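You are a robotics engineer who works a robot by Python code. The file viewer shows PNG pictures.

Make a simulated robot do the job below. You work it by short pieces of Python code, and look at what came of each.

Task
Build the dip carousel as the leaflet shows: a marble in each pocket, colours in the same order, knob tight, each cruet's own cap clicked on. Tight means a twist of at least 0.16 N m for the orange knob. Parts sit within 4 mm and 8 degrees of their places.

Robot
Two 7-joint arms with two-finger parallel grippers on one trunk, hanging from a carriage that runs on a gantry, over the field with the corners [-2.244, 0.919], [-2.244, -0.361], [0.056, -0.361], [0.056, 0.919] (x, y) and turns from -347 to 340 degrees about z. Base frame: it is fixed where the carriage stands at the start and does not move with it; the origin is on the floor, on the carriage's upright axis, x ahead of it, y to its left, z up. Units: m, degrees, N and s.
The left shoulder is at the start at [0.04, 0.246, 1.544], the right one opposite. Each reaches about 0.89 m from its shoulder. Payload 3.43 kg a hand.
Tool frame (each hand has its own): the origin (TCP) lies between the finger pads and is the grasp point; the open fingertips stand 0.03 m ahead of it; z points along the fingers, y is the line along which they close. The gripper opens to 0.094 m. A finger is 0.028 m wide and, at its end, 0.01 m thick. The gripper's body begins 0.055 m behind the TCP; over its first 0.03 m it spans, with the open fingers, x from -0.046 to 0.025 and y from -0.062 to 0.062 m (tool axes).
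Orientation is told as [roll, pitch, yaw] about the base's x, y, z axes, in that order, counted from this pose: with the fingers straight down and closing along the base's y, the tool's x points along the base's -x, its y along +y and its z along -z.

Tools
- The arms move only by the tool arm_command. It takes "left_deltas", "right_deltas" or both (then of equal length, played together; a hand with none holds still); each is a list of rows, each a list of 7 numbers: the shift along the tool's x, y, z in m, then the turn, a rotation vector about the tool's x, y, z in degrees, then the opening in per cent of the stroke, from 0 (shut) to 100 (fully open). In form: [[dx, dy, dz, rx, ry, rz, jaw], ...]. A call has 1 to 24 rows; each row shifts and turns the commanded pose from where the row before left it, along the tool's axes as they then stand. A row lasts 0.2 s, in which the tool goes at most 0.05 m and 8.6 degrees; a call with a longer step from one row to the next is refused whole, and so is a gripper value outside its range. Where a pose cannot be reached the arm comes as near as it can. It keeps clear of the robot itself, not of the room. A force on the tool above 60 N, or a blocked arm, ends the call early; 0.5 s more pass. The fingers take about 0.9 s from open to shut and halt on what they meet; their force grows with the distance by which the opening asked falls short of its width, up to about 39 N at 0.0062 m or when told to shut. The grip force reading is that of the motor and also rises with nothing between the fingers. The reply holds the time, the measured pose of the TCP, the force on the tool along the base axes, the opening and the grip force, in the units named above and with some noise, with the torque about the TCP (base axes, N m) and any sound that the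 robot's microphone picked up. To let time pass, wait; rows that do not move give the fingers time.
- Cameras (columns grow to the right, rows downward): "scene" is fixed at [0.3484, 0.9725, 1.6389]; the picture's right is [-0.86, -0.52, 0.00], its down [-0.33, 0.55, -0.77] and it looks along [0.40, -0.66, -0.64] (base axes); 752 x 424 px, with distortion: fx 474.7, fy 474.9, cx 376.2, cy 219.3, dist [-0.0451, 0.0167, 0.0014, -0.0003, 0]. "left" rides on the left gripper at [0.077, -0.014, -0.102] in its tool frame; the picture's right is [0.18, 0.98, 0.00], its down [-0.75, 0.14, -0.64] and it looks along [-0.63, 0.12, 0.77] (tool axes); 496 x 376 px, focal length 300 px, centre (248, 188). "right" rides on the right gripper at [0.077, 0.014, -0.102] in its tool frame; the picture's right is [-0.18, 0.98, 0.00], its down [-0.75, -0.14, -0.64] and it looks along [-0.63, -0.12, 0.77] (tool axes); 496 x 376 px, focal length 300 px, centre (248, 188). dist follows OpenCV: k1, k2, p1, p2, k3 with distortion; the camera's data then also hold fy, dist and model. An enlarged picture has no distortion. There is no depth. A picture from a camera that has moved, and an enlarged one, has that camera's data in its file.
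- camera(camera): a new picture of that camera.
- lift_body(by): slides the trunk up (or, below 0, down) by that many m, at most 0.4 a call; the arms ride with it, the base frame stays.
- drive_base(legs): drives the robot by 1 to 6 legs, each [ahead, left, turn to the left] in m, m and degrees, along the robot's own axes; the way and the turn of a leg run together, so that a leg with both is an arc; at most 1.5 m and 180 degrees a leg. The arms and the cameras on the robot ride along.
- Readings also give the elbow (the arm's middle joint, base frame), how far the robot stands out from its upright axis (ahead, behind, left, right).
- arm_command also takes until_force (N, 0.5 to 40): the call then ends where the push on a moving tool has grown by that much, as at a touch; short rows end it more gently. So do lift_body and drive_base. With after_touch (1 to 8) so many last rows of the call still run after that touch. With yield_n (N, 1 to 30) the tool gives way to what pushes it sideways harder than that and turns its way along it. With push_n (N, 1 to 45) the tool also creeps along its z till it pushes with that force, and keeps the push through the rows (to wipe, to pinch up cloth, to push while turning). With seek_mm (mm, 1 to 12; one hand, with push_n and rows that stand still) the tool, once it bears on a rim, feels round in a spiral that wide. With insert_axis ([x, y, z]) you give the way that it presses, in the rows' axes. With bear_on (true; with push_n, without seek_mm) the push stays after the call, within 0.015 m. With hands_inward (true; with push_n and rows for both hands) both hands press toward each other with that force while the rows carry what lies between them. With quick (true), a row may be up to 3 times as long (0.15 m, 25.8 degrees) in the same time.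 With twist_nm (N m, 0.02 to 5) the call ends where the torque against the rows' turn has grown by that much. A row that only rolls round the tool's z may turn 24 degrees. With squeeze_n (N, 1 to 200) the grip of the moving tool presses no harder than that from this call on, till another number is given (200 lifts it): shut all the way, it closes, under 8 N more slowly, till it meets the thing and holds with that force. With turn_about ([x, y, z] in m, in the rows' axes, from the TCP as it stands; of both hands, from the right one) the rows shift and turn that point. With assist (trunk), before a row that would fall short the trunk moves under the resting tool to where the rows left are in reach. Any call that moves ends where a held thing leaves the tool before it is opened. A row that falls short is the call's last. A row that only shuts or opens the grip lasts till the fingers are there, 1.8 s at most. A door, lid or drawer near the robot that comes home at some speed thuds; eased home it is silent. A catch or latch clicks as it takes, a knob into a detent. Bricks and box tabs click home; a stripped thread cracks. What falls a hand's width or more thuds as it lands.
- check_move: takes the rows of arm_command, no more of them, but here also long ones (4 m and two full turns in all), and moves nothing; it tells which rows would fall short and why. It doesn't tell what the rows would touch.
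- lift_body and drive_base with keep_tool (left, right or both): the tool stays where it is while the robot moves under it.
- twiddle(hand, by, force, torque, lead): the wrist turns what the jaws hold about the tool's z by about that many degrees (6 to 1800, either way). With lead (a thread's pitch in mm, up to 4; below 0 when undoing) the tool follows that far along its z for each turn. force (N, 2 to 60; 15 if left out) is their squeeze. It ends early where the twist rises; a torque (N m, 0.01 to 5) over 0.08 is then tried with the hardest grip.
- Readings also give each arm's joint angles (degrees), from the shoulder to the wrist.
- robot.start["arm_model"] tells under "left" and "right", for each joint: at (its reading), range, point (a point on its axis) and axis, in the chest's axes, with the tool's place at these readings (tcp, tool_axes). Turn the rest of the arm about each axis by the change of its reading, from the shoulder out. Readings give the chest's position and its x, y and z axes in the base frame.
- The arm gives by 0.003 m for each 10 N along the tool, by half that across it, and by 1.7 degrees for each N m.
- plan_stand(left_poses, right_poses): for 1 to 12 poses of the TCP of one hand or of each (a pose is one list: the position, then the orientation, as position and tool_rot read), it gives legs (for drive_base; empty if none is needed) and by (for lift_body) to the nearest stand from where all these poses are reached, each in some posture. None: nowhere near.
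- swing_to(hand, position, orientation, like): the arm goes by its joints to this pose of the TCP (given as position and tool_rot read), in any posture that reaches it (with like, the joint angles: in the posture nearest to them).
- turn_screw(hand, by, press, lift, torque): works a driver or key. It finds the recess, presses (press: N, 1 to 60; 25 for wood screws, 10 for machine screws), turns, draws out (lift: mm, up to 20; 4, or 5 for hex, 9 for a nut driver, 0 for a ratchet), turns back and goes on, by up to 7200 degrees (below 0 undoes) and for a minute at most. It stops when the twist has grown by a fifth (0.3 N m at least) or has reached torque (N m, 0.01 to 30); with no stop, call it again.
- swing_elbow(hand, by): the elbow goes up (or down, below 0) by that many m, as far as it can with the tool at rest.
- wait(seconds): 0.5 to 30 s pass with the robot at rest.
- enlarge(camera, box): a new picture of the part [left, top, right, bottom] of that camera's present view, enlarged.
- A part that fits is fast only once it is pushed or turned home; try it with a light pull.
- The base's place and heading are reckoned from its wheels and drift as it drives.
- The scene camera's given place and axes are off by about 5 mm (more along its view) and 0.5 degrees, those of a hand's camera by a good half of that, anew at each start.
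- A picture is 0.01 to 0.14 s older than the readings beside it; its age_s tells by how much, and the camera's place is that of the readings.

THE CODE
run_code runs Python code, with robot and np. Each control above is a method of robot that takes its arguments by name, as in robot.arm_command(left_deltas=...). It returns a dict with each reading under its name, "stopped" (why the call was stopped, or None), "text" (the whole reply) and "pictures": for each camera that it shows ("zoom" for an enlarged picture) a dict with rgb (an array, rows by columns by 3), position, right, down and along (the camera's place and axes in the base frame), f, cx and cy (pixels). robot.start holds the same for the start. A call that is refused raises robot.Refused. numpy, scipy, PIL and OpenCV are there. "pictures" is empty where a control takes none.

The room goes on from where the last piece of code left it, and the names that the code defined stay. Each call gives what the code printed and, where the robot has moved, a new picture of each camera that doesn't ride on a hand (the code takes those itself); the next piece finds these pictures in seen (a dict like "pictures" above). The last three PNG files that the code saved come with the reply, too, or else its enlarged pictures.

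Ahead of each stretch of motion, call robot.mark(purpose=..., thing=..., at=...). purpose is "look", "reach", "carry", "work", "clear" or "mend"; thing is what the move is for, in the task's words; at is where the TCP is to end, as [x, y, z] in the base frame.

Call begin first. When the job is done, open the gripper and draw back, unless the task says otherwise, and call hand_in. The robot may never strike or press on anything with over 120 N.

Request:
begin()

```text
The code runs in /workdir/runs/start0.
t: 0.0
left_position: [0.3436, 0.6647, 1.0957]
left_tool_rot: [0.0, 0.0, 0.1]
left_force: [0.5, 0.0, -0.7]
left_torque: [0.01, -0.02, -0.05]
left_gripper_width: 0.094
left_finger_force: 0.1
left_joint angles: [12.5, 19.0, 47.5, 79.2, 15.3, -102.1, -65.2]
left_elbow: [0.1286, 0.3774, 1.2428]
right_position: [0.5283, -0.0841, 1.1355]
right_tool_rot: [0.0, 0.0, 0.0]
right_force: [-0.1, -1.7, 0.7]
right_torque: [0.02, 0.04, 0.03]
right_gripper_width: 0.094
right_finger_force: 0.1
right_joint angles: [76.4, 15.7, -93.9, 71.8, -78.6, -10.0, 145.5]
right_elbow: [0.3641, -0.3075, 1.4619]
trunk travel left (down, up): [-0.697, 0.084]
robot x, y, heading: [0.0041, -0.0014, -0.1]
stands out: [0.6, 0.094, 0.727, 0.38]
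chest position: [0.001, -0.0014, 1.5434]
chest axes: [[1.0, 0.0, 0.0], [0.0, 1.0, 0.0], [0.0, 0.0, 1.0]]
at 0 s; pictures: scene
```

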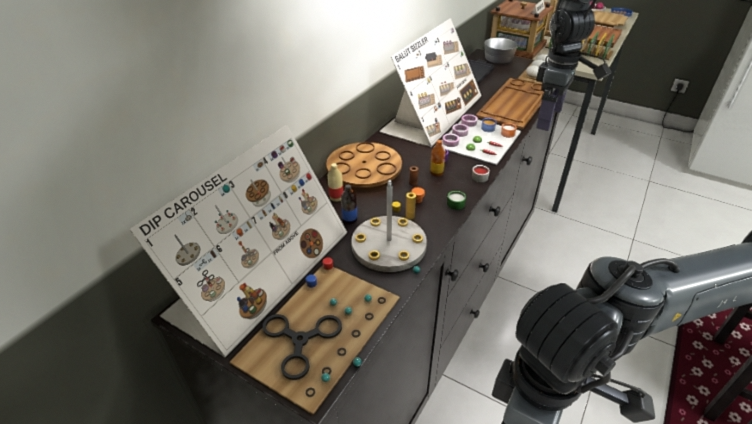

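```python
import json
from PIL import Image
print({k:v for k,v in robot.start.items() if k not in ('pictures','text')})
def save(p,name):
    Image.fromarray(np.asarray(p['rgb']).astype('uint8')).save(name)
def zoom(cam,box,name):
    r=robot.enlarge(camera=cam,box=box); p=r['pictures']['zoom']; save(p,name); print({k:v for k,v in p.items() if k!='rgb'}, p['rgb'].shape); return p
z1=zoom('scene',[120,120,360,360],'a.png')
z2=zoom('scene',[220,240,420,424],'b.png')
z3=zoom('scene',[310,110,530,290],'c.png')
```

```text
{'stopped': None, 't': 0.0, 'left_position': [0.3436, 0.6647, 1.0957], 'left_tool_rot': [0.0, 0.0, 0.1], 'left_force': [0.5, 0.0, -0.7], 'left_torque': [0.01, -0.02, -0.05], 'left_gripper_width': 0.094, 'left_finger_force': 0.1, 'left_joint angles': [12.5, 19.0, 47.5, 79.2, 15.3, -102.1, -65.2], 'left_elbow': [0.1286, 0.3774, 1.2428], 'right_position': [0.5283, -0.0841, 1.1355], 'right_tool_rot': [0.0, 0.0, 0.0], 'right_force': [-0.1, -1.7, 0.7], 'right_torque': [0.02, 0.04, 0.03], 'right_gripper_width': 0.094, 'right_finger_force': 0.1, 'right_joint angles': [76.4, 15.7, -93.9, 71.8, -78.6, -10.0, 145.5], 'right_elbow': [0.3641, -0.3075, 1.4619], 'trunk travel left (down, up)': [-0.697, 0.084], 'robot x, y, heading': [0.0041, -0.0014, -0.1], 'stands out': [0.6, 0.094, 0.727, 0.38], 'chest position': [0.001, -0.0014, 1.5434], 'chest axes': [[1.0, 0.0, 0.0], [0.0, 1.0, 0.0], [0.0, 0.0, 1.0]], 'arm_model': {'left': {'at': [12.53, 19.03, 47.49, 79.24, 15.26, -102.1, -65.17], 'range': [[-66.0, 170.0], [-23.0, 147.0], [-147.0, 147.0], [2.0, 144.0], [-84.0, 84.0], [-115.0, 115.0], [-172.0, 172.0]], 'point': [[0.04, 0.1732, 0.0], [0.04, 0.2462, 0.0], [0.0608, 0.2793, -0.0938], [0.1285, 0.3784, -0.3007], [0.311, 0.5954, -0.2741], [0.3431, 0.6648, -0.2577], [0.3431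, 0.6648, -0.3127]], 'axis': [[0.0, -1.0, 0.0], [0.9762, 0.0, 0.2169], [-0.2051, -0.3261, 0.9228], [0.7674, -0.6388, -0.0552], [-0.088, -0.1902, 0.9778], [0.9075, -0.42, 0.0], [0.0, 0.0, 1.0]], 'slides': [False, False, False, False, False, False, False], 'tcp': [0.3431, 0.6648, -0.4477], 'tool_axes': [[-1.0, 0.0001, 0.0], [0.0001, 1.0, 0.0], [0.0, 0.0, -1.0]]}, 'right': {'at': [76.43, 15.68, -93.92, 71.76, -78.65, -9.99, 145.53], 'range': [[-66.0, 170.0], [-23.0, 147.0], [-147.0, 147.0], [2.0, 144.0], [-84.0, 84.0], [-115.0, 115.0], [-172.0, 172.0]], 'point': [[0.04, -0.1732, 0.0], [0.04, -0.2462, 0.0], [0.1351, -0.2737, -0.0229], [0.3648, -0.3077, -0.0806], [0.5392, -0.0909, -0.141], [0.528, -0.0832, -0.2179], [0.528, -0.0832, -0.2729]], 'axis': [[0.0, -1.0, 0.0], [-0.2347, 0.0, -0.9721], [0.9359, -0.2703, -0.226], [0.2521, 0.0659, 0.9654], [0.8118, -0.5574, -0.174], [0.566, 0.8244, -0.0002], [-0.0005, 0.0001, -1.0]], 'slides': [False, False, False, False, False, False, False], 'tcp': [0.5279, -0.0832, -0.4079], 'tool_axes': [[-1.0, 0.0, 0.0005], [0.0, 1.0, 0.0001], [-0.0005, 0.0001, -1.0]]}}}
{'position': array([0.3484, 0.9725, 1.6389]), 'right': array([-0.8554, -0.518 ,  0.    ]), 'down': array([-0.3329,  0.5497, -0.7662]), 'along': array([ 0.3969, -0.6554, -0.6426]), 'f': 820.7, 'cx': 614.5, 'cy': 174.4, 'age_s': 0.114} (421, 752, 3)
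{'position': array([0.3484, 0.9725, 1.6389]), 'right': array([-0.8554, -0.518 ,  0.    ]), 'down': array([-0.3329,  0.5497, -0.7662]), 'along': array([ 0.3969, -0.6554, -0.6426]), 'f': 1074.0, 'cx': 504.5, 'cy': -47.0, 'age_s': 0.114} (421, 752, 3)
{'position': array([0.3484, 0.9725, 1.6389]), 'right': array([-0.8554, -0.518 ,  0.    ]), 'down': array([-0.3329,  0.5497, -0.7662]), 'along': array([ 0.3969, -0.6554, -0.6426]), 'f': 1102.1, 'cx': 273.1, 'cy': 255.8, 'age_s': 0.114} (421, 752, 3)
at 0 s; pictures: a.png, b.png, c.png
```

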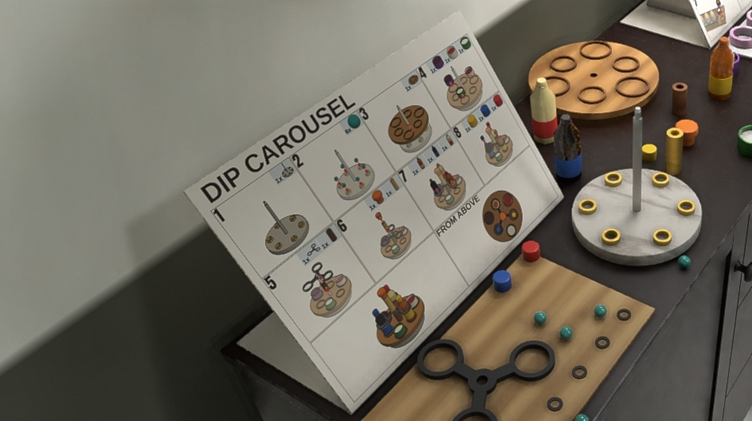

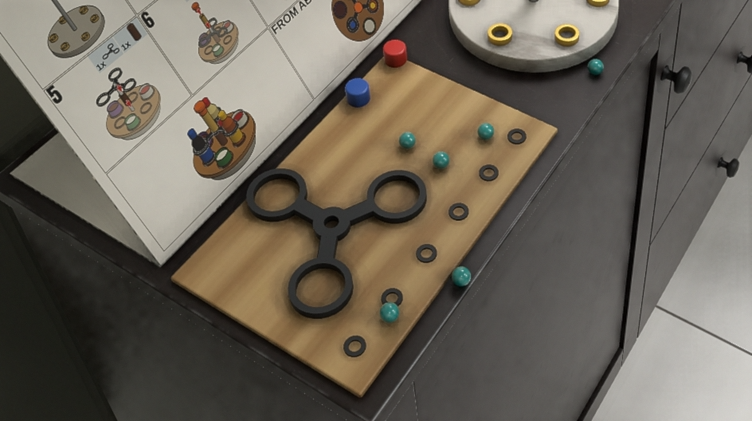

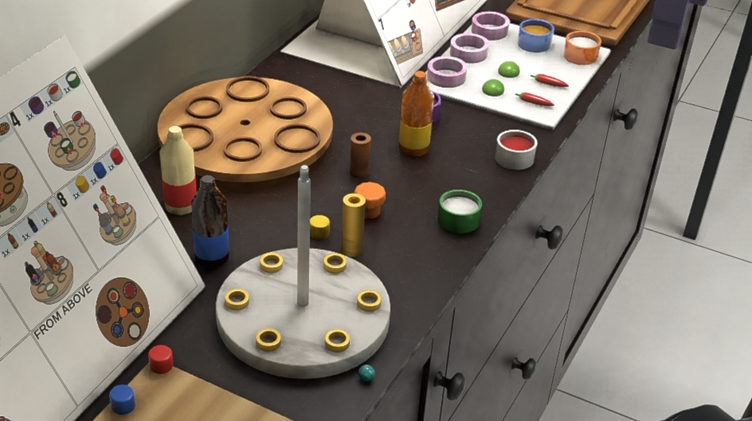

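```python
z=zoom('scene',[130,170,255,275],'a.png')
z=zoom('scene',[210,135,335,225],'b.png')
z=zoom('scene',[165,235,290,330],'c.png')
```

```text
{'position': array([0.3484, 0.9725, 1.6389]), 'right': array([-0.8554, -0.518 ,  0.    ]), 'down': array([-0.3329,  0.5497, -0.7662]), 'along': array([ 0.3969, -0.6554, -0.6426]), 'f': 1882.1, 'cx': 1110.6, 'cy': 198.3, 'age_s': 0.114} (421, 752, 3)
{'position': array([0.3484, 0.9725, 1.6389]), 'right': array([-0.8554, -0.518 ,  0.    ]), 'down': array([-0.3329,  0.5497, -0.7662]), 'along': array([ 0.3969, -0.6554, -0.6426]), 'f': 2203.2, 'cx': 859.8, 'cy': 394.1, 'age_s': 0.114} (421, 752, 3)
{'position': array([0.3484, 0.9725, 1.6389]), 'right': array([-0.8554, -0.518 ,  0.    ]), 'down': array([-0.3329,  0.5497, -0.7662]), 'along': array([ 0.3969, -0.6554, -0.6426]), 'f': 2084.0, 'cx': 1033.3, 'cy': -69.2, 'age_s': 0.114} (421, 752, 3)
at 0 s; pictures: a.png, b.png, c.png
```

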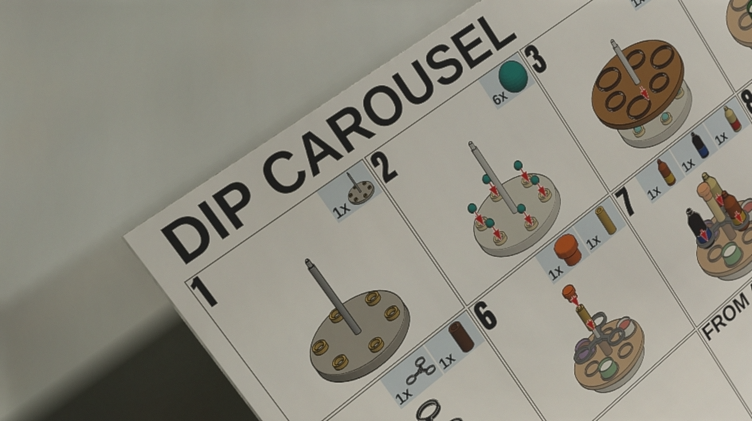

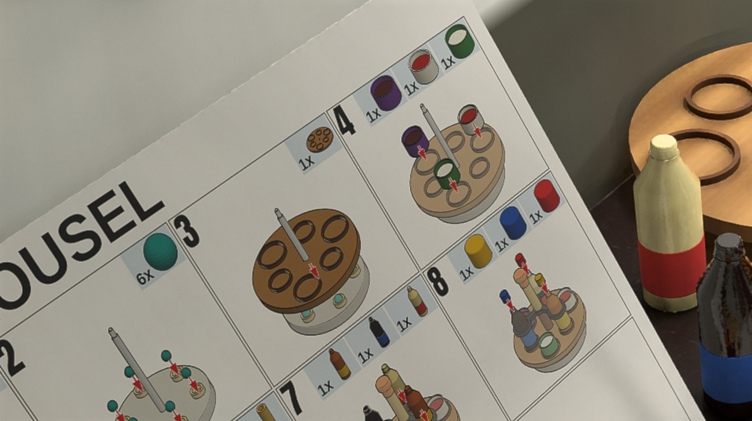

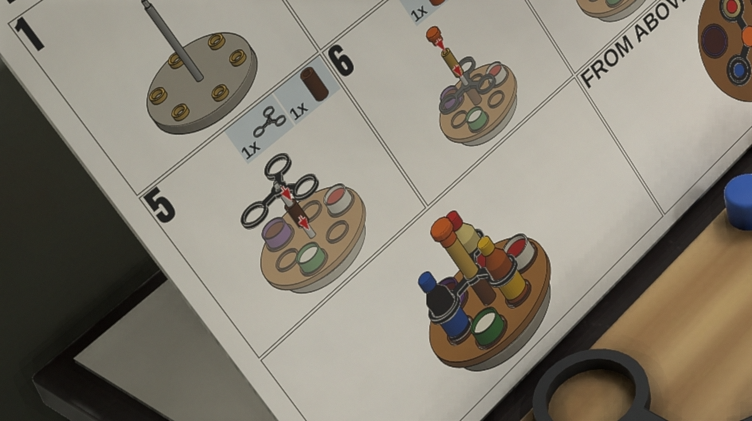

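```python
def cam(c,name=None):
    r=robot.camera(camera=c); p=r['pictures'][c]
    if name: save(p,name)
    return p
pl=cam('left','a.png'); pr=cam('right','b.png')
for p in (pl,pr): print({k:v for k,v in p.items() if k!='rgb'})
z=zoom('scene',[230,180,355,290],'c.png')
```

```text
{'position': array([0.2667, 0.6512, 1.1954]), 'right': array([-1.829e-01,  9.831e-01,  7.000e-04]), 'down': array([0.7541, 0.1398, 0.6418]), 'along': array([ 0.6308,  0.118 , -0.7669]), 'f': 300.3, 'cx': 248.0, 'cy': 188.0, 'age_s': 0.025}
{'position': array([ 0.4503, -0.0697,  1.238 ]), 'right': array([ 0.1837,  0.983 , -0.0019]), 'down': array([ 0.7535, -0.1396,  0.6425]), 'along': array([ 0.6312, -0.1194, -0.7663]), 'f': 300.3, 'cx': 248.0, 'cy': 188.0, 'age_s': 0.021}
{'position': array([0.3484, 0.9725, 1.6389]), 'right': array([-0.8554, -0.518 ,  0.    ]), 'down': array([-0.3329,  0.5497, -0.7662]), 'along': array([ 0.3969, -0.6554, -0.6426]), 'f': 1807.0, 'cx': 695.7, 'cy': 150.5, 'age_s': 0.114} (421, 752, 3)
at 0 s; pictures: a.png, b.png, c.png
```

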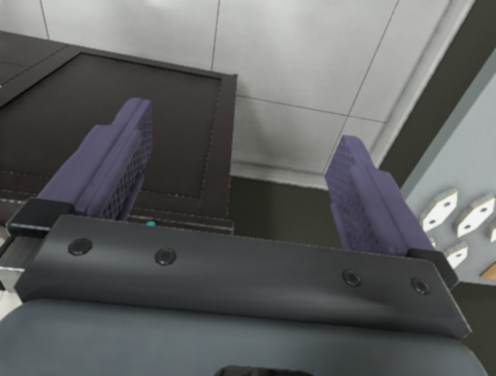

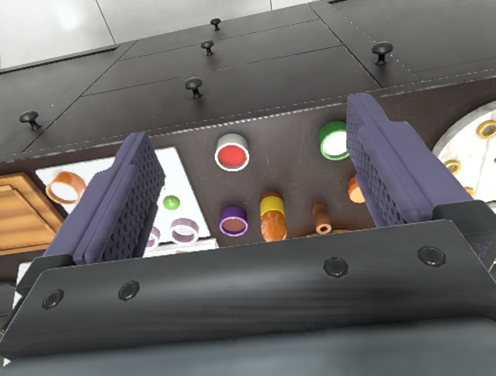

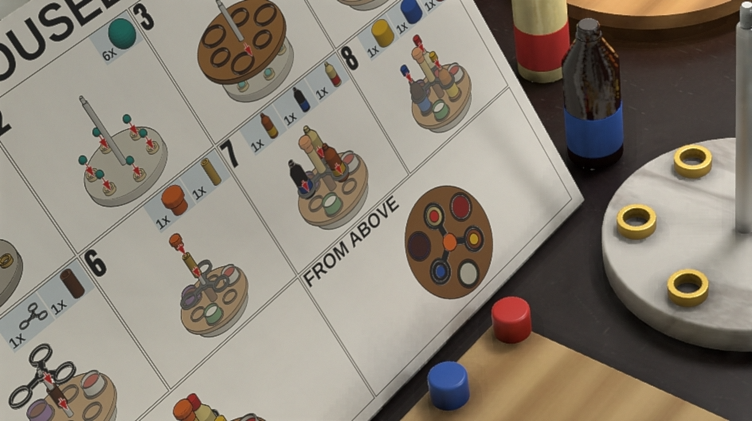

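```python
z=zoom('scene',[275,220,345,270],'a.png')
z=zoom('scene',[215,275,295,325],'b.png')
z=zoom('scene',[250,180,330,245],'c.png')
```

```text
{'position': array([0.3484, 0.9725, 1.6389]), 'right': array([-0.8554, -0.518 ,  0.    ]), 'down': array([-0.3329,  0.5497, -0.7662]), 'along': array([ 0.3969, -0.6554, -0.6426]), 'f': 3991.7, 'cx': 933.4, 'cy': -5.9, 'age_s': 0.114} (421, 752, 3)
{'position': array([0.3484, 0.9725, 1.6389]), 'right': array([-0.8554, -0.518 ,  0.    ]), 'down': array([-0.3329,  0.5497, -0.7662]), 'along': array([ 0.3969, -0.6554, -0.6426]), 'f': 3957.5, 'cx': 1390.7, 'cy': -464.7, 'age_s': 0.114} (421, 752, 3)
{'position': array([0.3484, 0.9725, 1.6389]), 'right': array([-0.8554, -0.518 ,  0.    ]), 'down': array([-0.3329,  0.5497, -0.7662]), 'along': array([ 0.3969, -0.6554, -0.6426]), 'f': 3061.1, 'cx': 933.3, 'cy': 254.5, 'age_s': 0.114} (421, 752, 3)
at 0 s; pictures: a.png, b.png, c.png
```

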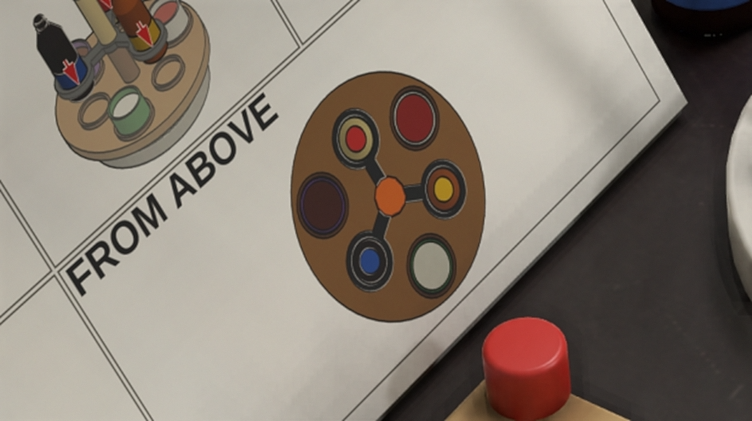

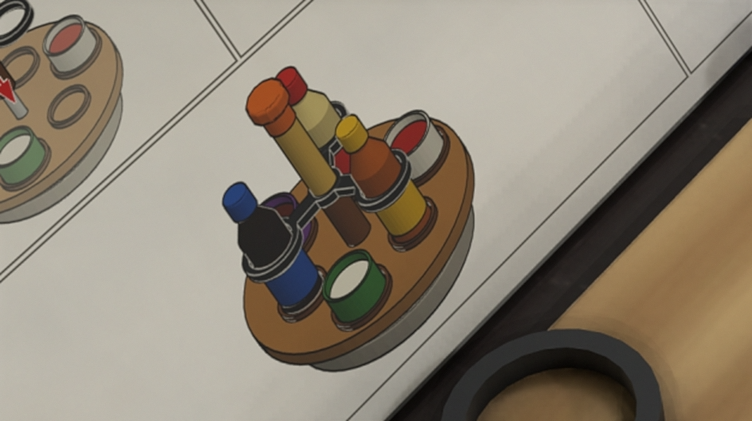

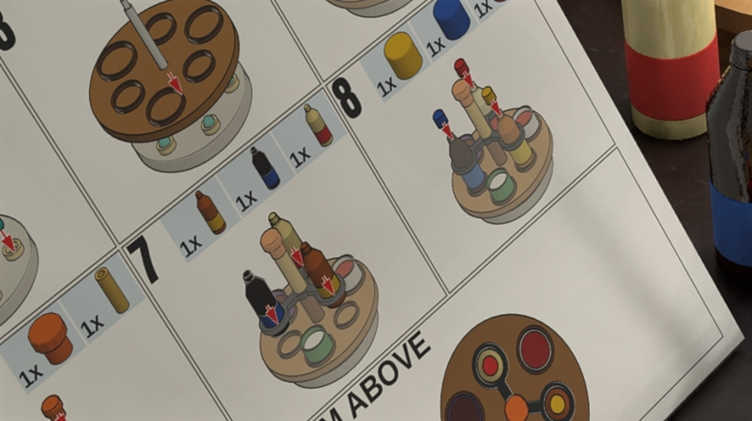

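```python
def ray(p,u,v):
    d=p['along']+p['right']*(u-p['cx'])/p['f']+p['down']*(v-p['cy'])/p['f']
    return np.array(p['position'],float), d/np.linalg.norm(d)
def onz(p,u,v,z):
    o,d=ray(p,u,v); return o+d*(z-o[2])/d[2]
def proj(p,X):
    X=np.asarray(X,float)-p['position']; w=X@p['along']
    return np.stack([p['cx']+p['f']*(X@p['right'])/w, p['cy']+p['f']*(X@p['down'])/w],-1)
def tri(*obs):
    A=np.zeros((3,3));b=np.zeros(3);R=[]
    for p,u,v in obs:
        o,d=ray(p,u,v);M=np.eye(3)-np.outer(d,d);A+=M;b+=M@o;R.append((o,M))
    X=np.linalg.solve(A,b);return X,[round(float(np.linalg.norm(M@(X-o))),4) for o,M in R]
zs1=zoom('scene',[400,130,525,215],'a.png')
zr1=zoom('right',[190,110,380,250],'b.png')
zs2=zoom('scene',[330,170,455,280],'c.png')
```

```text
{'position': array([0.3484, 0.9725, 1.6389]), 'right': array([-0.8554, -0.518 ,  0.    ]), 'down': array([-0.3329,  0.5497, -0.7662]), 'along': array([ 0.3969, -0.6554, -0.6426]), 'f': 2332.2, 'cx': -50.7, 'cy': 441.7, 'age_s': 0.114} (421, 752, 3)
{'position': array([ 0.4503, -0.0697,  1.238 ]), 'right': array([ 0.1837,  0.983 , -0.0019]), 'down': array([ 0.7535, -0.1396,  0.6425]), 'along': array([ 0.6312, -0.1194, -0.7663]), 'f': 783.9, 'cx': 151.4, 'cy': 208.9, 'age_s': 0.021} (376, 496, 3)
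{'position': array([0.3484, 0.9725, 1.6389]), 'right': array([-0.8554, -0.518 ,  0.    ]), 'down': array([-0.3329,  0.5497, -0.7662]), 'along': array([ 0.3969, -0.6554, -0.6426]), 'f': 1812.7, 'cx': 313.4, 'cy': 188.6, 'age_s': 0.114} (421, 752, 3)
at 0 s; pictures: a.png, b.png, c.png
```

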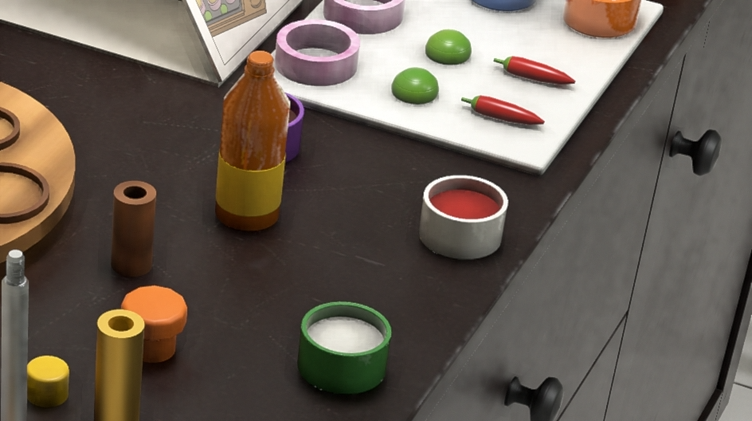

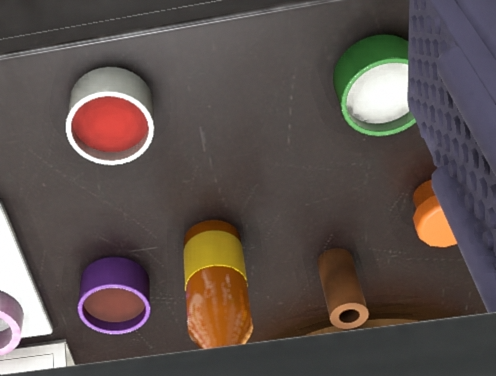

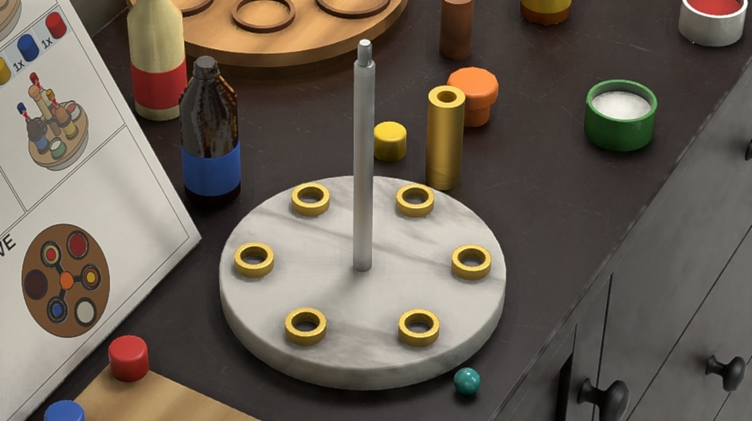

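```python
print('white',tri((zs1,465,199),(zr1,110,128)))
print('green',tri((zs1,346,328),(zr1,383,98)))
print('brown',tri((zs1,134.5,191),(zr1,349,316)))
print('orange',tri((zs1,154.5,305),(zr1,443,220)))
zr2=zoom('right',[400,80,496,210],'a.png')
zl1=zoom('left',[100,190,260,260],'b.png')
zs3=zoom('scene',[310,125,435,235],'c.png')
```

```text
white (array([ 0.67545865, -0.13497895,  0.88739712]), [0.0032, 0.0032])
green (array([0.68556509, 0.00908861, 0.88390263]), [0.0031, 0.0031])
brown (array([ 0.82688418, -0.0163009 ,  0.90764123]), [0.0021, 0.0021])
orange (array([0.78096129, 0.04455632, 0.88339988]), [0.0012, 0.0012])
{'position': array([ 0.4503, -0.0697,  1.238 ]), 'right': array([ 0.1837,  0.983 , -0.0019]), 'down': array([ 0.7535, -0.1396,  0.6425]), 'along': array([ 0.6312, -0.1194, -0.7663]), 'f': 868.5, 'cx': -221.3, 'cy': 312.4, 'age_s': 0.021} (376, 496, 3)
{'position': array([0.2667, 0.6512, 1.1954]), 'right': array([-1.829e-01,  9.831e-01,  7.000e-04]), 'down': array([0.7541, 0.1398, 0.6418]), 'along': array([ 0.6308,  0.118 , -0.7669]), 'f': 930.9, 'cx': 458.8, 'cy': 73.3, 'age_s': 0.025} (376, 496, 3)
{'position': array([0.3484, 0.9725, 1.6389]), 'right': array([-0.8554, -0.518 ,  0.    ]), 'down': array([-0.3329,  0.5497, -0.7662]), 'along': array([ 0.3969, -0.6554, -0.6426]), 'f': 1809.8, 'cx': 390.1, 'cy': 360.5, 'age_s': 0.114} (421, 752, 3)
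at 0 s; pictures: a.png, b.png, c.png
```

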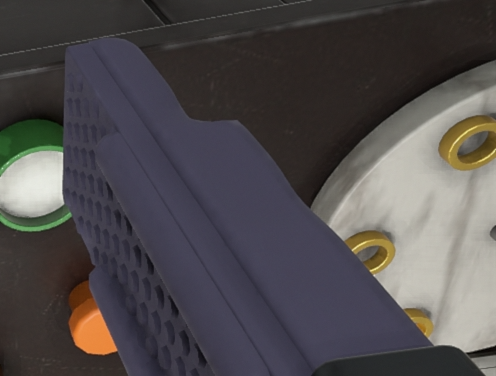

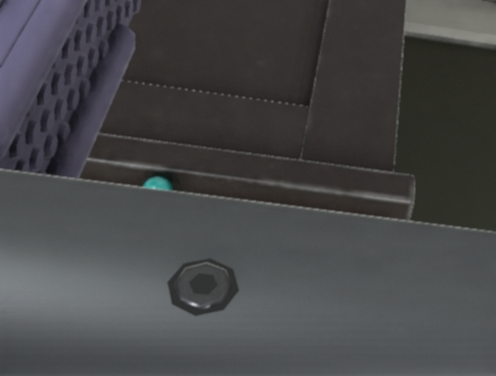

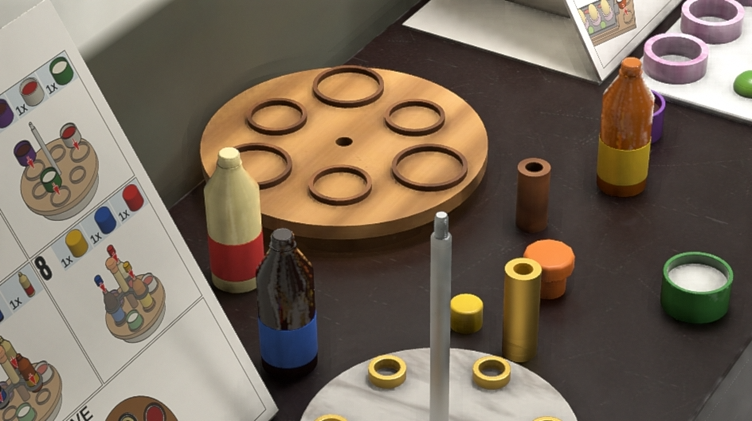

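```python
np.set_printoptions(precision=4,suppress=True)
def hgt(p,u,v,xy):
    o,d=ray(p,u,v); t=((np.array(xy)-o[:2])@d[:2])/(d[:2]@d[:2]); return o[2]+t*d[2]
def wid(p,X,px): return px*((np.array(X)-p['position'])@p['along'])/p['f']
print('pocket tri', tri((zs2,471,259),(zr2,470,142)), tri((zs2,415,197),(zr2,368,252)))
T=0.856
for n,(u,v) in dict(p1=(310,197),p2=(415,197),p3=(471,259),p4=(419,325),p5=(305,324),p6=(254,257.5)).items(): print(n,onz(zs2,u,v,T+0.022))
c=onz(zs2,362.5,266,T+0.016);print('post base',c,'top z',hgt(zs2,365,44,c[:2]),'shoulder',hgt(zs2,365,63,c[:2]),'dia',wid(zs2,c,18),'base dia',wid(zs2,c,286),'pocket',wid(zs2,c,39))
c=onz(zs3,344,141.5,T+0.012);print('tray',c,wid(zs3,c,287),'hole',wid(zs3,c,17))
for n,(u,v,w) in dict(a=(348,85,71),b=(414,116,61),c=(429,165,77),d=(340,183,64),e=(255,163,75),f=(276,115,61)).items():
    q=onz(zs3,u,v,T+0.016);print(n,q,wid(zs3,q,w),np.linalg.norm(q[:2]-c[:2]),np.degrees(np.arctan2(*(q-c)[1::-1])))
for n,(ub,vb,ut,vt,w) in dict(red=(237,277,229,153,54),blue=(289,361,282,234,58),yel=(622,182,631,62,51),brown=(532,223,534,165,33),gold=(520,352,523,268,37),knob=(548,287,549,255,52),ycap=(466,323,466,304,32),green=(695,301,697,274,72)).items():
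    q=onz(zs3,ub,vb,T);print(n,q,'h',hgt(zs3,ut,vt,q[:2])-T,'w',wid(zs3,q,w))
for n,(u,v) in dict(m1=(407,140),m2=(441,159.5),m3=(485.5,131),m4=(389.5,312),m5=(461,276),m6=(596,67)).items():
    q=onz(z2,u,v,T+0.012);print(n,q,wid(z2,q,18))
for n,(u,v) in dict(hub=(331,220),r1=(276,192),r2=(397,193),r3=(320,286),bcap=(357,86),rcap=(395,48),c1=(171,278),c2=(361,394),c3=(557,128),c4=(396,54)).items():
    q=onz(z2,u,v,T+0.012);print(n,q)
for u,v in [(372,420),(500,240),(650,30)]: print('edge',onz(z2,u,v,T))
```

```text
pocket tri (array([0.6995, 0.2056, 0.8808]), [0.0019, 0.0019]) (array([0.7563, 0.1737, 0.8828]), [0.0012, 0.0012])
p1 [0.8159 0.2049 0.878 ]
p2 [0.7575 0.1695 0.878 ]
p3 [0.6988 0.204  0.878 ]
p4 [0.6983 0.2725 0.878 ]
p5 [0.7572 0.3072 0.878 ]
p6 [0.8154 0.273  0.878 ]
post base [0.7567 0.2389 0.872 ] top z 1.0420989828974407 shoulder 1.0288352892964268 dia 0.011276735548170982 base dia 0.17917479815427226 pocket 0.024432927021037127
tray [ 0.9918 -0.0211  0.868 ] 0.22232413420391475 hole 0.013169025370963592
a [ 1.03   -0.0876  0.872 ] 0.05720306785228863 0.07666528105743624 -60.140837006459556
b [ 0.9609 -0.0752  0.872 ] 0.047949767515199936 0.062360924075648645 -119.71782529545801
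c [ 0.9162 -0.0219  0.872 ] 0.05828385342794021 0.07567522933349759 -179.3729519704974
d [0.9609 0.0333 0.872 ] 0.047793162575233625 0.06252231682994293 119.63899409391591
e [1.0304 0.0441 0.872 ] 0.05685604241665684 0.0756948468933119 59.40656691699876
f [ 1.0545 -0.0203  0.872 ] 0.04798749503575021 0.06269652414190506 0.7484614510481515
red [0.9732 0.1513 0.856 ] h 0.10515529059382067 w 0.03846888127333267
blue [0.8899 0.2097 0.856 ] h 0.10540626173342782 w 0.03903247427396211
yel [ 0.7904 -0.0989  0.856 ] h 0.10477908492379007 w 0.03890871830817329
brown [ 0.8242 -0.0159  0.856 ] h 0.0513086974301441 w 0.02442842089521564
gold [0.7614 0.1208 0.856 ] h 0.07107755240177338 w 0.025048471036778906
knob [0.7783 0.0469 0.856 ] h 0.028098510647448838 w 0.0367875537972168
ycap [0.808  0.1124 0.856 ] h 0.016661121599259032 w 0.02208795208200337
green [0.6828 0.0079 0.856 ] h 0.02355546485123261 w 0.05044756598474238
m1 [0.7623 0.4632 0.868 ] 0.016649595043716114
m2 [0.7226 0.4659 0.868 ] 0.016356356953050075
m3 [0.7059 0.4164 0.868 ] 0.016788495054180688
m4 [0.672  0.6155 0.868 ] 0.014376244412512219
m5 [0.6411 0.5583 0.868 ] 0.014799172101274318
m6 [0.6558 0.2897 0.868 ] 0.017847367410383
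hub [0.767  0.5699 0.868 ]
r1 [0.827  0.5716 0.868 ]
r2 [0.735  0.5171 0.868 ]
r3 [0.7343 0.6257 0.868 ]
bcap [0.843  0.4329 0.868 ]
rcap [0.8418 0.3713 0.868 ]
c1 [0.8437 0.6832 0.868 ]
c2 [0.65   0.6822 0.868 ]
c3 [0.6506 0.3787 0.868 ]
c4 [0.836  0.3777 0.868 ]
edge [0.6354 0.6897 0.856 ]
edge [0.6362 0.5047 0.856 ]
edge [0.637  0.2024 0.856 ]
at 0 s; pictures: none, as the robot has not moved
```

```python
zt=zoom('scene',[320,135,410,195],'a.png')
zk=zoom('scene',[375,160,445,225],'b.png')
zb=zoom('scene',[345,210,435,280],'c.png')
```

```text
{'position': array([0.3484, 0.9725, 1.6389]), 'right': array([-0.8554, -0.518 ,  0.    ]), 'down': array([-0.3329,  0.5497, -0.7662]), 'along': array([ 0.3969, -0.6554, -0.6426]), 'f': 3315.9, 'cx': 454.4, 'cy': 590.1, 'age_s': 0.114} (421, 752, 3)
{'position': array([0.3484, 0.9725, 1.6389]), 'right': array([-0.8554, -0.518 ,  0.    ]), 'down': array([-0.3329,  0.5497, -0.7662]), 'along': array([ 0.3969, -0.6554, -0.6426]), 'f': 3065.2, 'cx': 157.2, 'cy': 383.7, 'age_s': 0.114} (421, 752, 3)
{'position': array([0.3484, 0.9725, 1.6389]), 'right': array([-0.8554, -0.518 ,  0.    ]), 'down': array([-0.3329,  0.5497, -0.7662]), 'along': array([ 0.3969, -0.6554, -0.6426]), 'f': 2849.8, 'cx': 292.9, 'cy': 55.9, 'age_s': 0.114} (421, 752, 3)
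at 0 s; pictures: a.png, b.png, c.png
```

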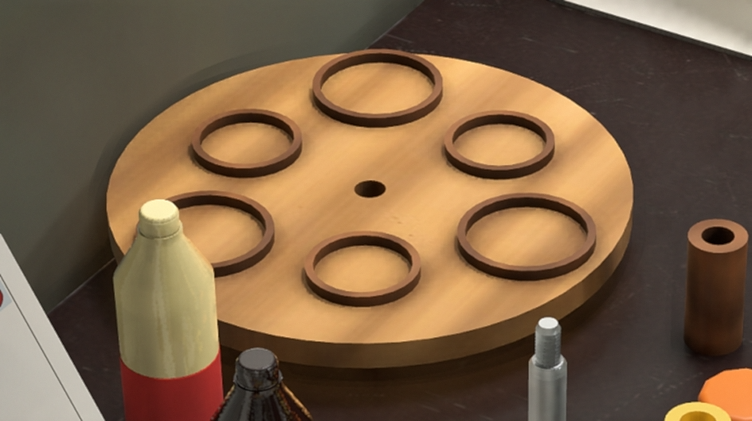

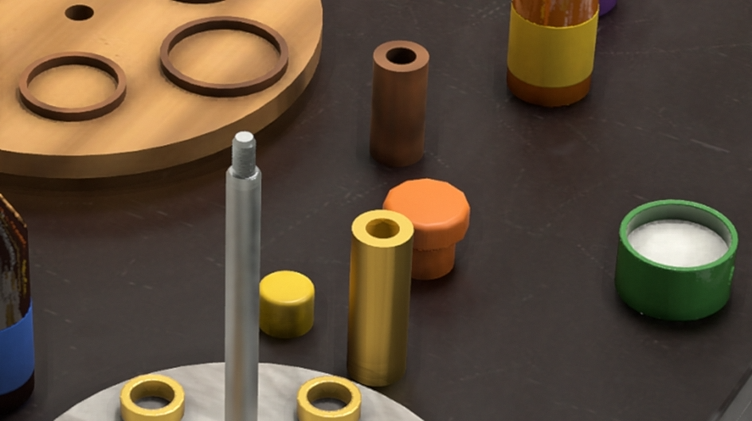

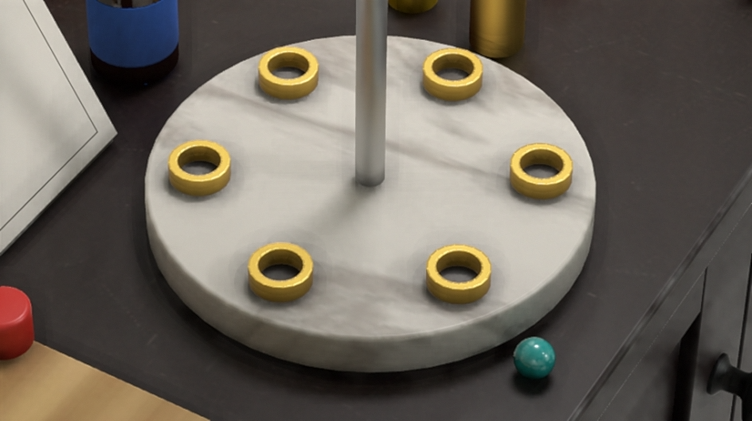

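```python
zm1=zoom('scene',[310,280,400,330],'a.png')
zm2=zoom('scene',[290,340,380,405],'b.png')
zsp=zoom('scene',[255,305,350,385],'c.png')
```

```text
{'position': array([0.3484, 0.9725, 1.6389]), 'right': array([-0.8554, -0.518 ,  0.    ]), 'down': array([-0.3329,  0.5497, -0.7662]), 'along': array([ 0.3969, -0.6554, -0.6426]), 'f': 3958.0, 'cx': 553.1, 'cy': -505.4, 'age_s': 0.114} (421, 752, 3)
{'position': array([0.3484, 0.9725, 1.6389]), 'right': array([-0.8554, -0.518 ,  0.    ]), 'down': array([-0.3329,  0.5497, -0.7662]), 'along': array([ 0.3969, -0.6554, -0.6426]), 'f': 3029.0, 'cx': 640.5, 'cy': -771.3, 'age_s': 0.114} (421, 752, 3)
{'position': array([0.3484, 0.9725, 1.6389]), 'right': array([-0.8554, -0.518 ,  0.    ]), 'down': array([-0.3329,  0.5497, -0.7662]), 'along': array([ 0.3969, -0.6554, -0.6426]), 'f': 2466.5, 'cx': 761.1, 'cy': -445.4, 'age_s': 0.114} (421, 752, 3)
at 0 s; pictures: a.png, b.png, c.png
```

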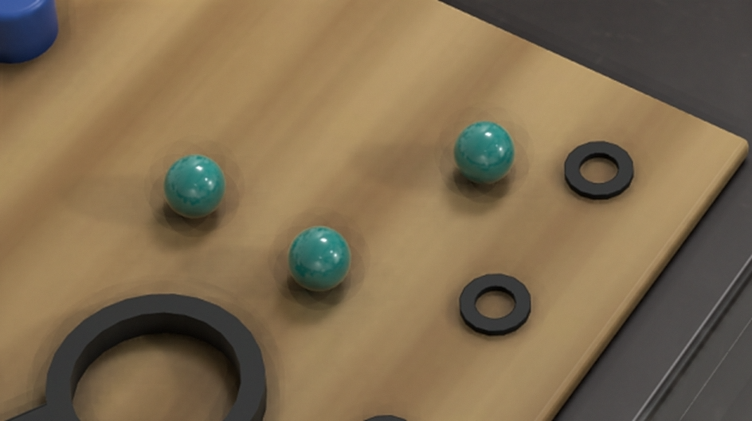

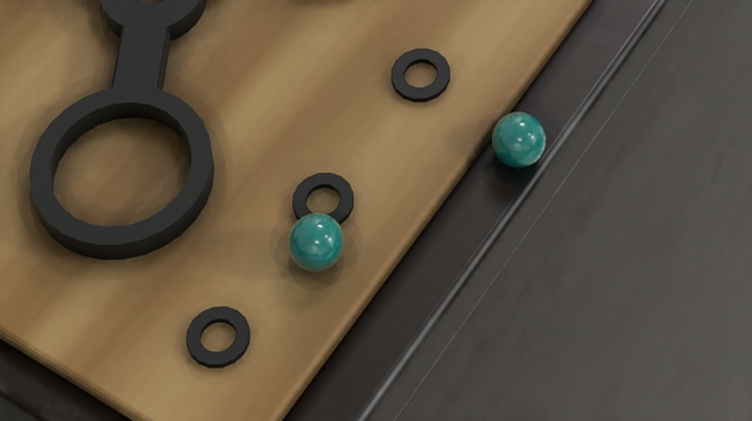

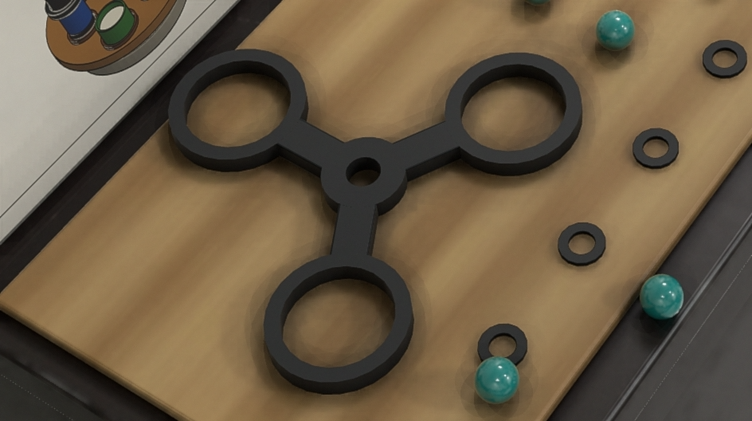

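```python
zg=zoom('scene',[480,0,660,135],'a.png')
zg2=zoom('scene',[470,250,700,424],'b.png')
for u,v in [(50,315),(420,0)]: print('back edge',onz(zt,u,v,0.857))
for u,v in [(355,413),(563,200)]: print('leaflet bottom',onz(z1,u,v,0.857))
print(proj(zg,[0.5283,-0.0841,1.1355]),proj(zg,[0.5283,-0.0841,1.1355+0.055]),proj(zg,[0.5283,-0.0841,1.1355+0.135]),proj(zg,[0.5283,-0.0841,1.1355+0.19]), wid(zg,[0.5283,-0.0841,1.2],100))
# leaflet plane
import cv2
A=onz(z1,355,413,0.857);B=onz(z1,563,200,0.857)
for (u,v),yy in (((184,189),A[1]),((462,12),B[1])):
    o,d=ray(z1,u,v); print('top corner',o+d*(yy-o[1])/d[1])
```

```text
{'position': array([0.3484, 0.9725, 1.6389]), 'right': array([-0.8554, -0.518 ,  0.    ]), 'down': array([-0.3329,  0.5497, -0.7662]), 'along': array([ 0.3969, -0.6554, -0.6426]), 'f': 1425.8, 'cx': -217.0, 'cy': 674.8, 'age_s': 0.114} (421, 752, 3)
{'position': array([0.3484, 0.9725, 1.6389]), 'right': array([-0.8554, -0.518 ,  0.    ]), 'down': array([-0.3329,  0.5497, -0.7662]), 'along': array([ 0.3969, -0.6554, -0.6426]), 'f': 1121.4, 'cx': -126.4, 'cy': -72.8, 'age_s': 0.114} (421, 752, 3)
back edge [1.0625 0.1112 0.857 ]
back edge [ 1.0666 -0.1826  0.857 ]
leaflet bottom [0.864  0.6727 0.857 ]
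leaflet bottom [0.8648 0.2619 0.857 ]
[298.8771 340.4428] [316.2078 272.0977] [343.6016 164.068 ] [364.1275  83.1228] 0.07335777037452658
top corner [1.0217 0.6727 1.1127]
top corner [1.0099 0.2619 1.1165]
at 0 s; pictures: a.png, b.png
```

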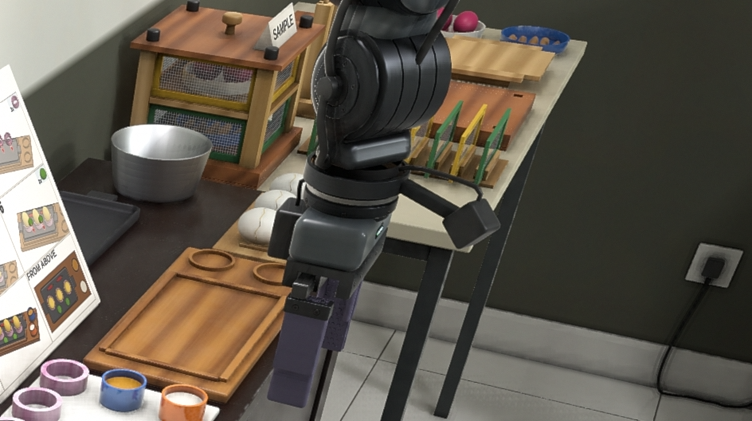

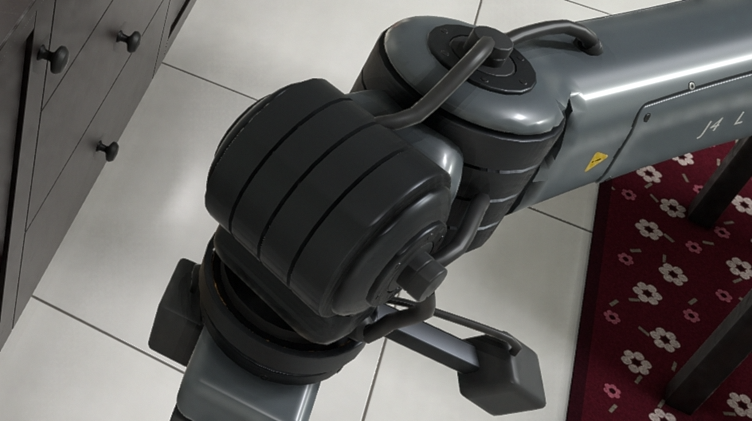

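```python
A=np.array([0.864,0.6727,0.857]);B=np.array([0.8648,0.2619,0.857]);C=np.array([1.016,0.6727,1.1145])
W,H=1500,1090
uu,vv=np.meshgrid(np.arange(W)/W,np.arange(H)/H)
P=C+uu[...,None]*(B-A)+vv[...,None]*(A-C)
out=np.zeros((H,W,3),np.uint8)
for y0 in range(120,350,55):
    for x0 in range(120,340,105):
        p=robot.enlarge(camera='scene',box=[x0,y0,x0+125,y0+70])['pictures']['zoom']
        uv=proj(p,P).astype('float32'); m=(uv[...,0]>2)&(uv[...,0]<749)&(uv[...,1]>2)&(uv[...,1]<418)
        im=cv2.remap(np.asarray(p['rgb']).astype('uint8'),uv[...,0],uv[...,1],cv2.INTER_CUBIC); out[m]=im[m]
Image.fromarray(out).save('a.png')
```

```text
at 0 s; pictures: a.png
```

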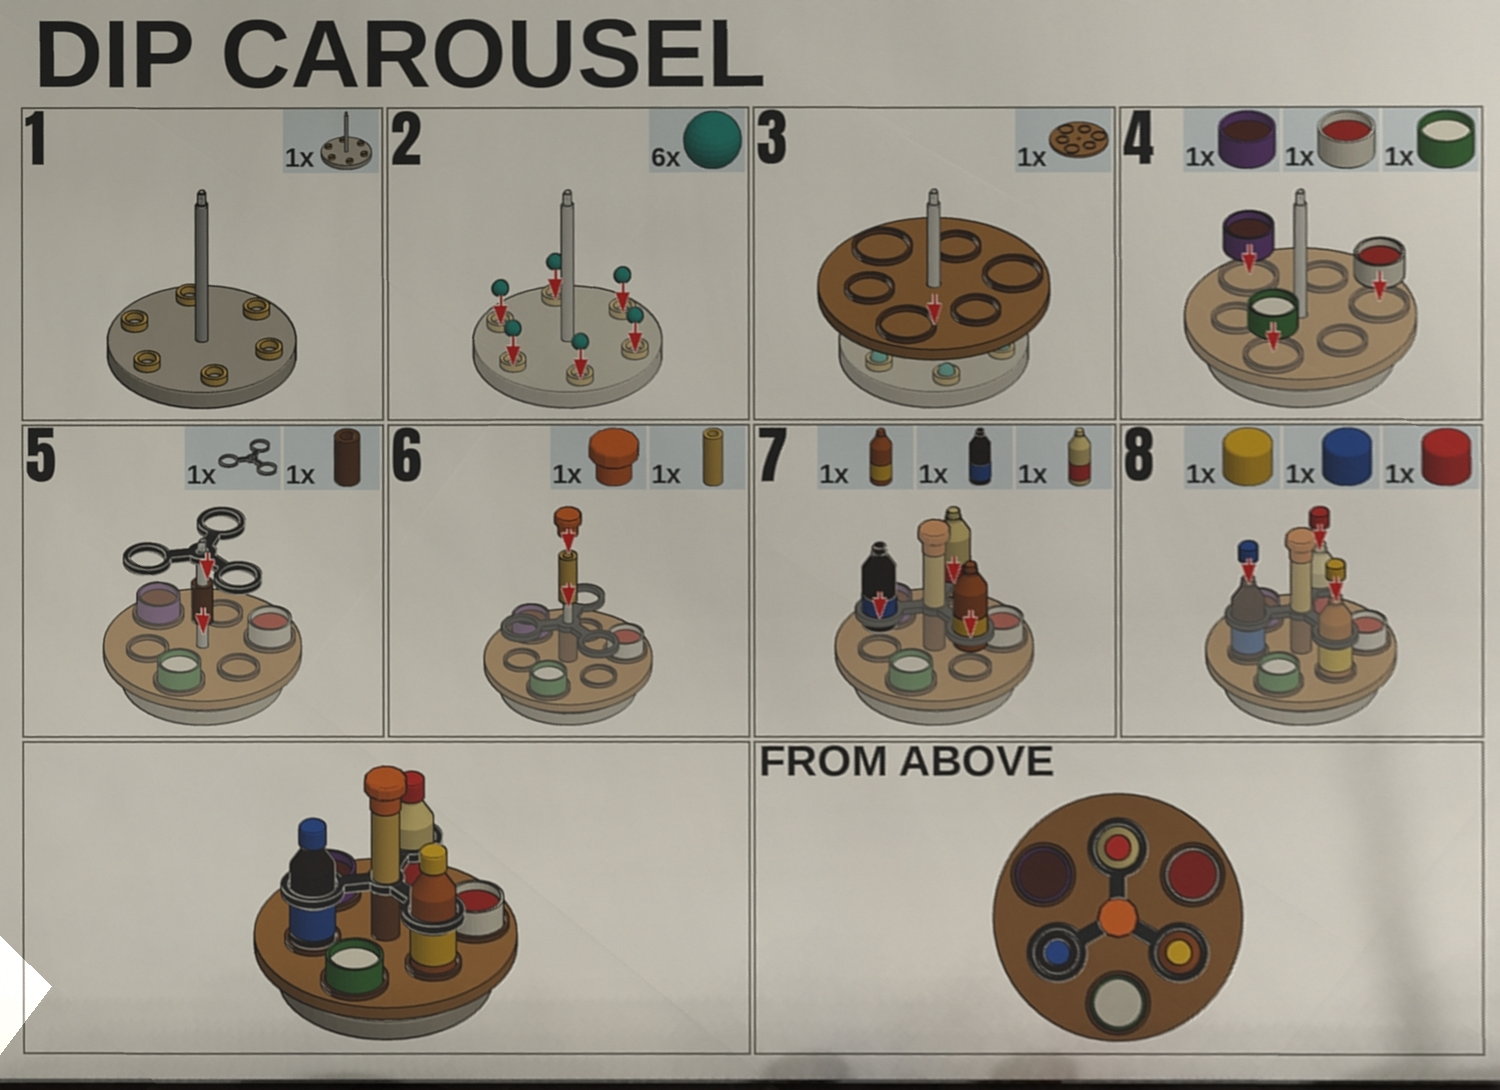

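```python
from scipy.spatial.transform import Rotation as Rot
from scipy.optimize import least_squares
AM=robot.start['arm_model']
R0=np.diag([-1.,1,-1])
def rpy2R(rpy): return Rot.from_euler('xyz',rpy,degrees=True).as_matrix()@R0
def R2rpy(R): return Rot.from_matrix(R@R0.T).as_euler('xyz',degrees=True)
def Rz(a): return Rot.from_euler('z',a,degrees=True).as_matrix()
def rod(ax,a):
    K=np.array([[0,-ax[2],ax[1]],[ax[2],0,-ax[0]],[-ax[1],ax[0],0]]);return np.eye(3)+np.sin(a)*K+(1-np.cos(a))*K@K
def fk(q,side='left'):
    m=AM[side];R=np.eye(3);t=np.zeros(3);pts=[]
    for i in range(7):
        p=np.array(m['point'][i]);ax=np.array(m['axis'][i]);ax=ax/np.linalg.norm(ax)
        pts.append(R@p+t)
        Ri=rod(ax,np.radians(q[i]-m['at'][i])); t=R@(p-Ri@p)+t; R=R@Ri
    return R@np.array(m['tcp'])+t, R@np.array(m['tool_axes']).T, np.array(pts)
LIM=np.array(AM['left']['range'])
def ik(P,R,chest,psi,q0,w=0.002):
    Rc=Rz(psi);Pl=Rc.T@(np.array(P)-chest);Rl=Rc.T@R
    mid=LIM.mean(1);half=(LIM[:,1]-LIM[:,0])/2
    def f(q):
        p,r,_=fk(q);return np.r_[(p-Pl)*10,Rot.from_matrix(r@Rl.T).as_rotvec(),w*((q-mid)/half)**3*5,w*0.01*(q-q0)]
    s=least_squares(f,np.clip(q0,LIM[:,0]+.1,LIM[:,1]-.1),bounds=(LIM[:,0],LIM[:,1]))
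    p,r,pts=fk(s.x);return s.x,np.linalg.norm(p-Pl),np.degrees(Rot.from_matrix(r@Rl.T).magnitude()),(Rc@pts.T).T+chest
tg=dict(m4=(.672,.6155,.897,0),m1=(.762,.463,.897,0),pk150=(.698,.273,.912,-20),pk30=(.816,.273,.912,-130),pk330=(.816,.205,.912,130),
 tray=(.916,-.022,.9,90),trayn=(.916,-.022,.9,-90),trayhi=(.681,.239,1.1,90),traylo=(.681,.239,.93,90),purple=(.8,-.165,.9,0),spider=(.767,.57,.895,0),top=(.757,.239,1.14,0),red=(.973,.151,.95,0),redhi=(.82,.239,1.08,0),bcap=(.843,.433,.9,0))
for psi,yb,zc in [(-70,0.11,1.26),(-60,0.07,1.24)]:
    print('---',psi,yb,zc); q=np.array(AM['left']['at'])
    for n,(x,y,z,yaw) in tg.items():
        qq,e,er,pts=ik([x,y,z],rpy2R([0,0,yaw]),np.array([0.054,yb,zc]),psi,q)
        print(n,np.round(qq),round(e,4),round(er,1),'elbow',pts[3].round(2))
ps=cam('scene')
for u,v in [(680,340),(715,400),(745,290),(700,423),(705,165)]: print(onz(ps,u,v,0))
```

```text
--- -70 0.11 1.26
m4 [ -26.   32.  119.   65.   31. -107.  -74.] 0.0 0.0 elbow [0.45 0.35 1.02]
m1 [ -11.   31.  101.   78.   14. -111.  -43.] 0.0 0.0 elbow [0.47 0.28 0.99]
pk150 [   0.    7.   86.  116.    0. -115.  -36.] 0.004 7.8 elbow [0.37 0.18 0.93]
pk30 [   5.   28.   83.   87.   -3. -115. -141.] 0.0001 0.1 elbow [0.48 0.19 0.98]
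pk330 [  23.   25.   93.   86.  -82. -115. -172.] 0.0114 16.2 elbow [0.5  0.11 0.99]
tray [ 47.  40.  29.  33.  50. -93.  62.] 0.0 0.0 elbow [0.58 0.05 1.11]
trayn [ 39.  45.  45.  37. -45. -95. -35.] 0.0 0.0 elbow [0.59 0.09 1.1 ]
trayhi [   1.    9.   82.  143.    0. -115.   78.] 0.0189 36.8 elbow [0.38 0.17 0.93]
traylo [   0.    2.   82.  124.    0. -115.   78.] 0.0057 11.2 elbow [0.34 0.17 0.92]
purple [  33.   24.   26.   66.   13. -106.   23.] 0.0 0.0 elbow [0.5  0.03 1.02]
spider [ -22.   45.  111.   49.   40. -100.  -75.] 0.0 0.0 elbow [0.51 0.33 1.06]
top [   4.   24.   79.  129.   -0. -115.  -10.] 0.0193 38.3 elbow [0.46 0.19 0.96]
red [ 40.  57.  42.  29.  30. -94. -26.] 0.0 0.0 elbow [0.62 0.14 1.15]
redhi [   6.   30.   77.  110.   -0. -115.   -9.] 0.0136 25.1 elbow [0.5  0.19 0.98]
bcap [  -8.   44.   92.   59.   30. -104.  -50.] 0.0 0.0 elbow [0.53 0.28 1.04]
--- -60 0.07 1.24
m4 [ -19.   38.  109.   66.   22. -109.  -67.] 0.0 0.0 elbow [0.44 0.35 1.01]
m1 [  -4.   35.   91.   78.    8. -112.  -38.] 0.0 0.0 elbow [0.47 0.28 0.98]
pk150 [   2.    8.   75.  117.    0. -115.  -36.] 0.0054 10.5 elbow [0.37 0.18 0.91]
pk30 [  10.   29.   70.   87.   -0. -115. -142.] 0.0015 2.1 elbow [0.48 0.2  0.96]
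pk330 [  28.   22.   81.   86.  -80. -115. -172.] 0.0126 17.9 elbow [0.5  0.11 0.98]
tray [ 55.  34.  19.  30.  46. -93.  65.] 0.0 0.0 elbow [0.58 0.05 1.11]
trayn [ 50.  40.  32.  33. -43. -94. -37.] 0.0 0.0 elbow [0.59 0.09 1.1 ]
trayhi [   4.   12.   71.  142.    0. -115.   78.] 0.0201 39.3 elbow [0.39 0.18 0.92]
traylo [   1.    4.   72.  125.    0. -115.   78.] 0.0071 14.0 elbow [0.34 0.17 0.9 ]
purple [  39.   19.   17.   64.   13. -108.   23.] 0.0 0.0 elbow [0.5  0.03 1.01]
spider [ -13.   51.   96.   47.   41. -102.  -74.] 0.0 0.0 elbow [0.51 0.34 1.06]
top [  10.   26.   67.  127.   -0. -115.  -10.] 0.0202 40.0 elbow [0.47 0.19 0.95]
red [ 52.  52.  31.  28.  13. -95. -11.] 0.0 0.0 elbow [0.61 0.15 1.14]
redhi [  14.   31.   65.  108.   -0. -115.   -9.] 0.0145 26.5 elbow [0.5  0.19 0.98]
bcap [   2.   47.   78.   58.   23. -106.  -44.] 0.0 0.0 elbow [0.53 0.28 1.03]
[-0.1119 -0.6854  0.    ]
[-0.2486 -0.4587  0.    ]
[-0.3387 -1.1413  0.    ]
[-0.2074 -0.3314  0.    ]
[-0.1168 -2.2083  0.    ]
at 0 s; pictures: none, as the robot has not moved
```

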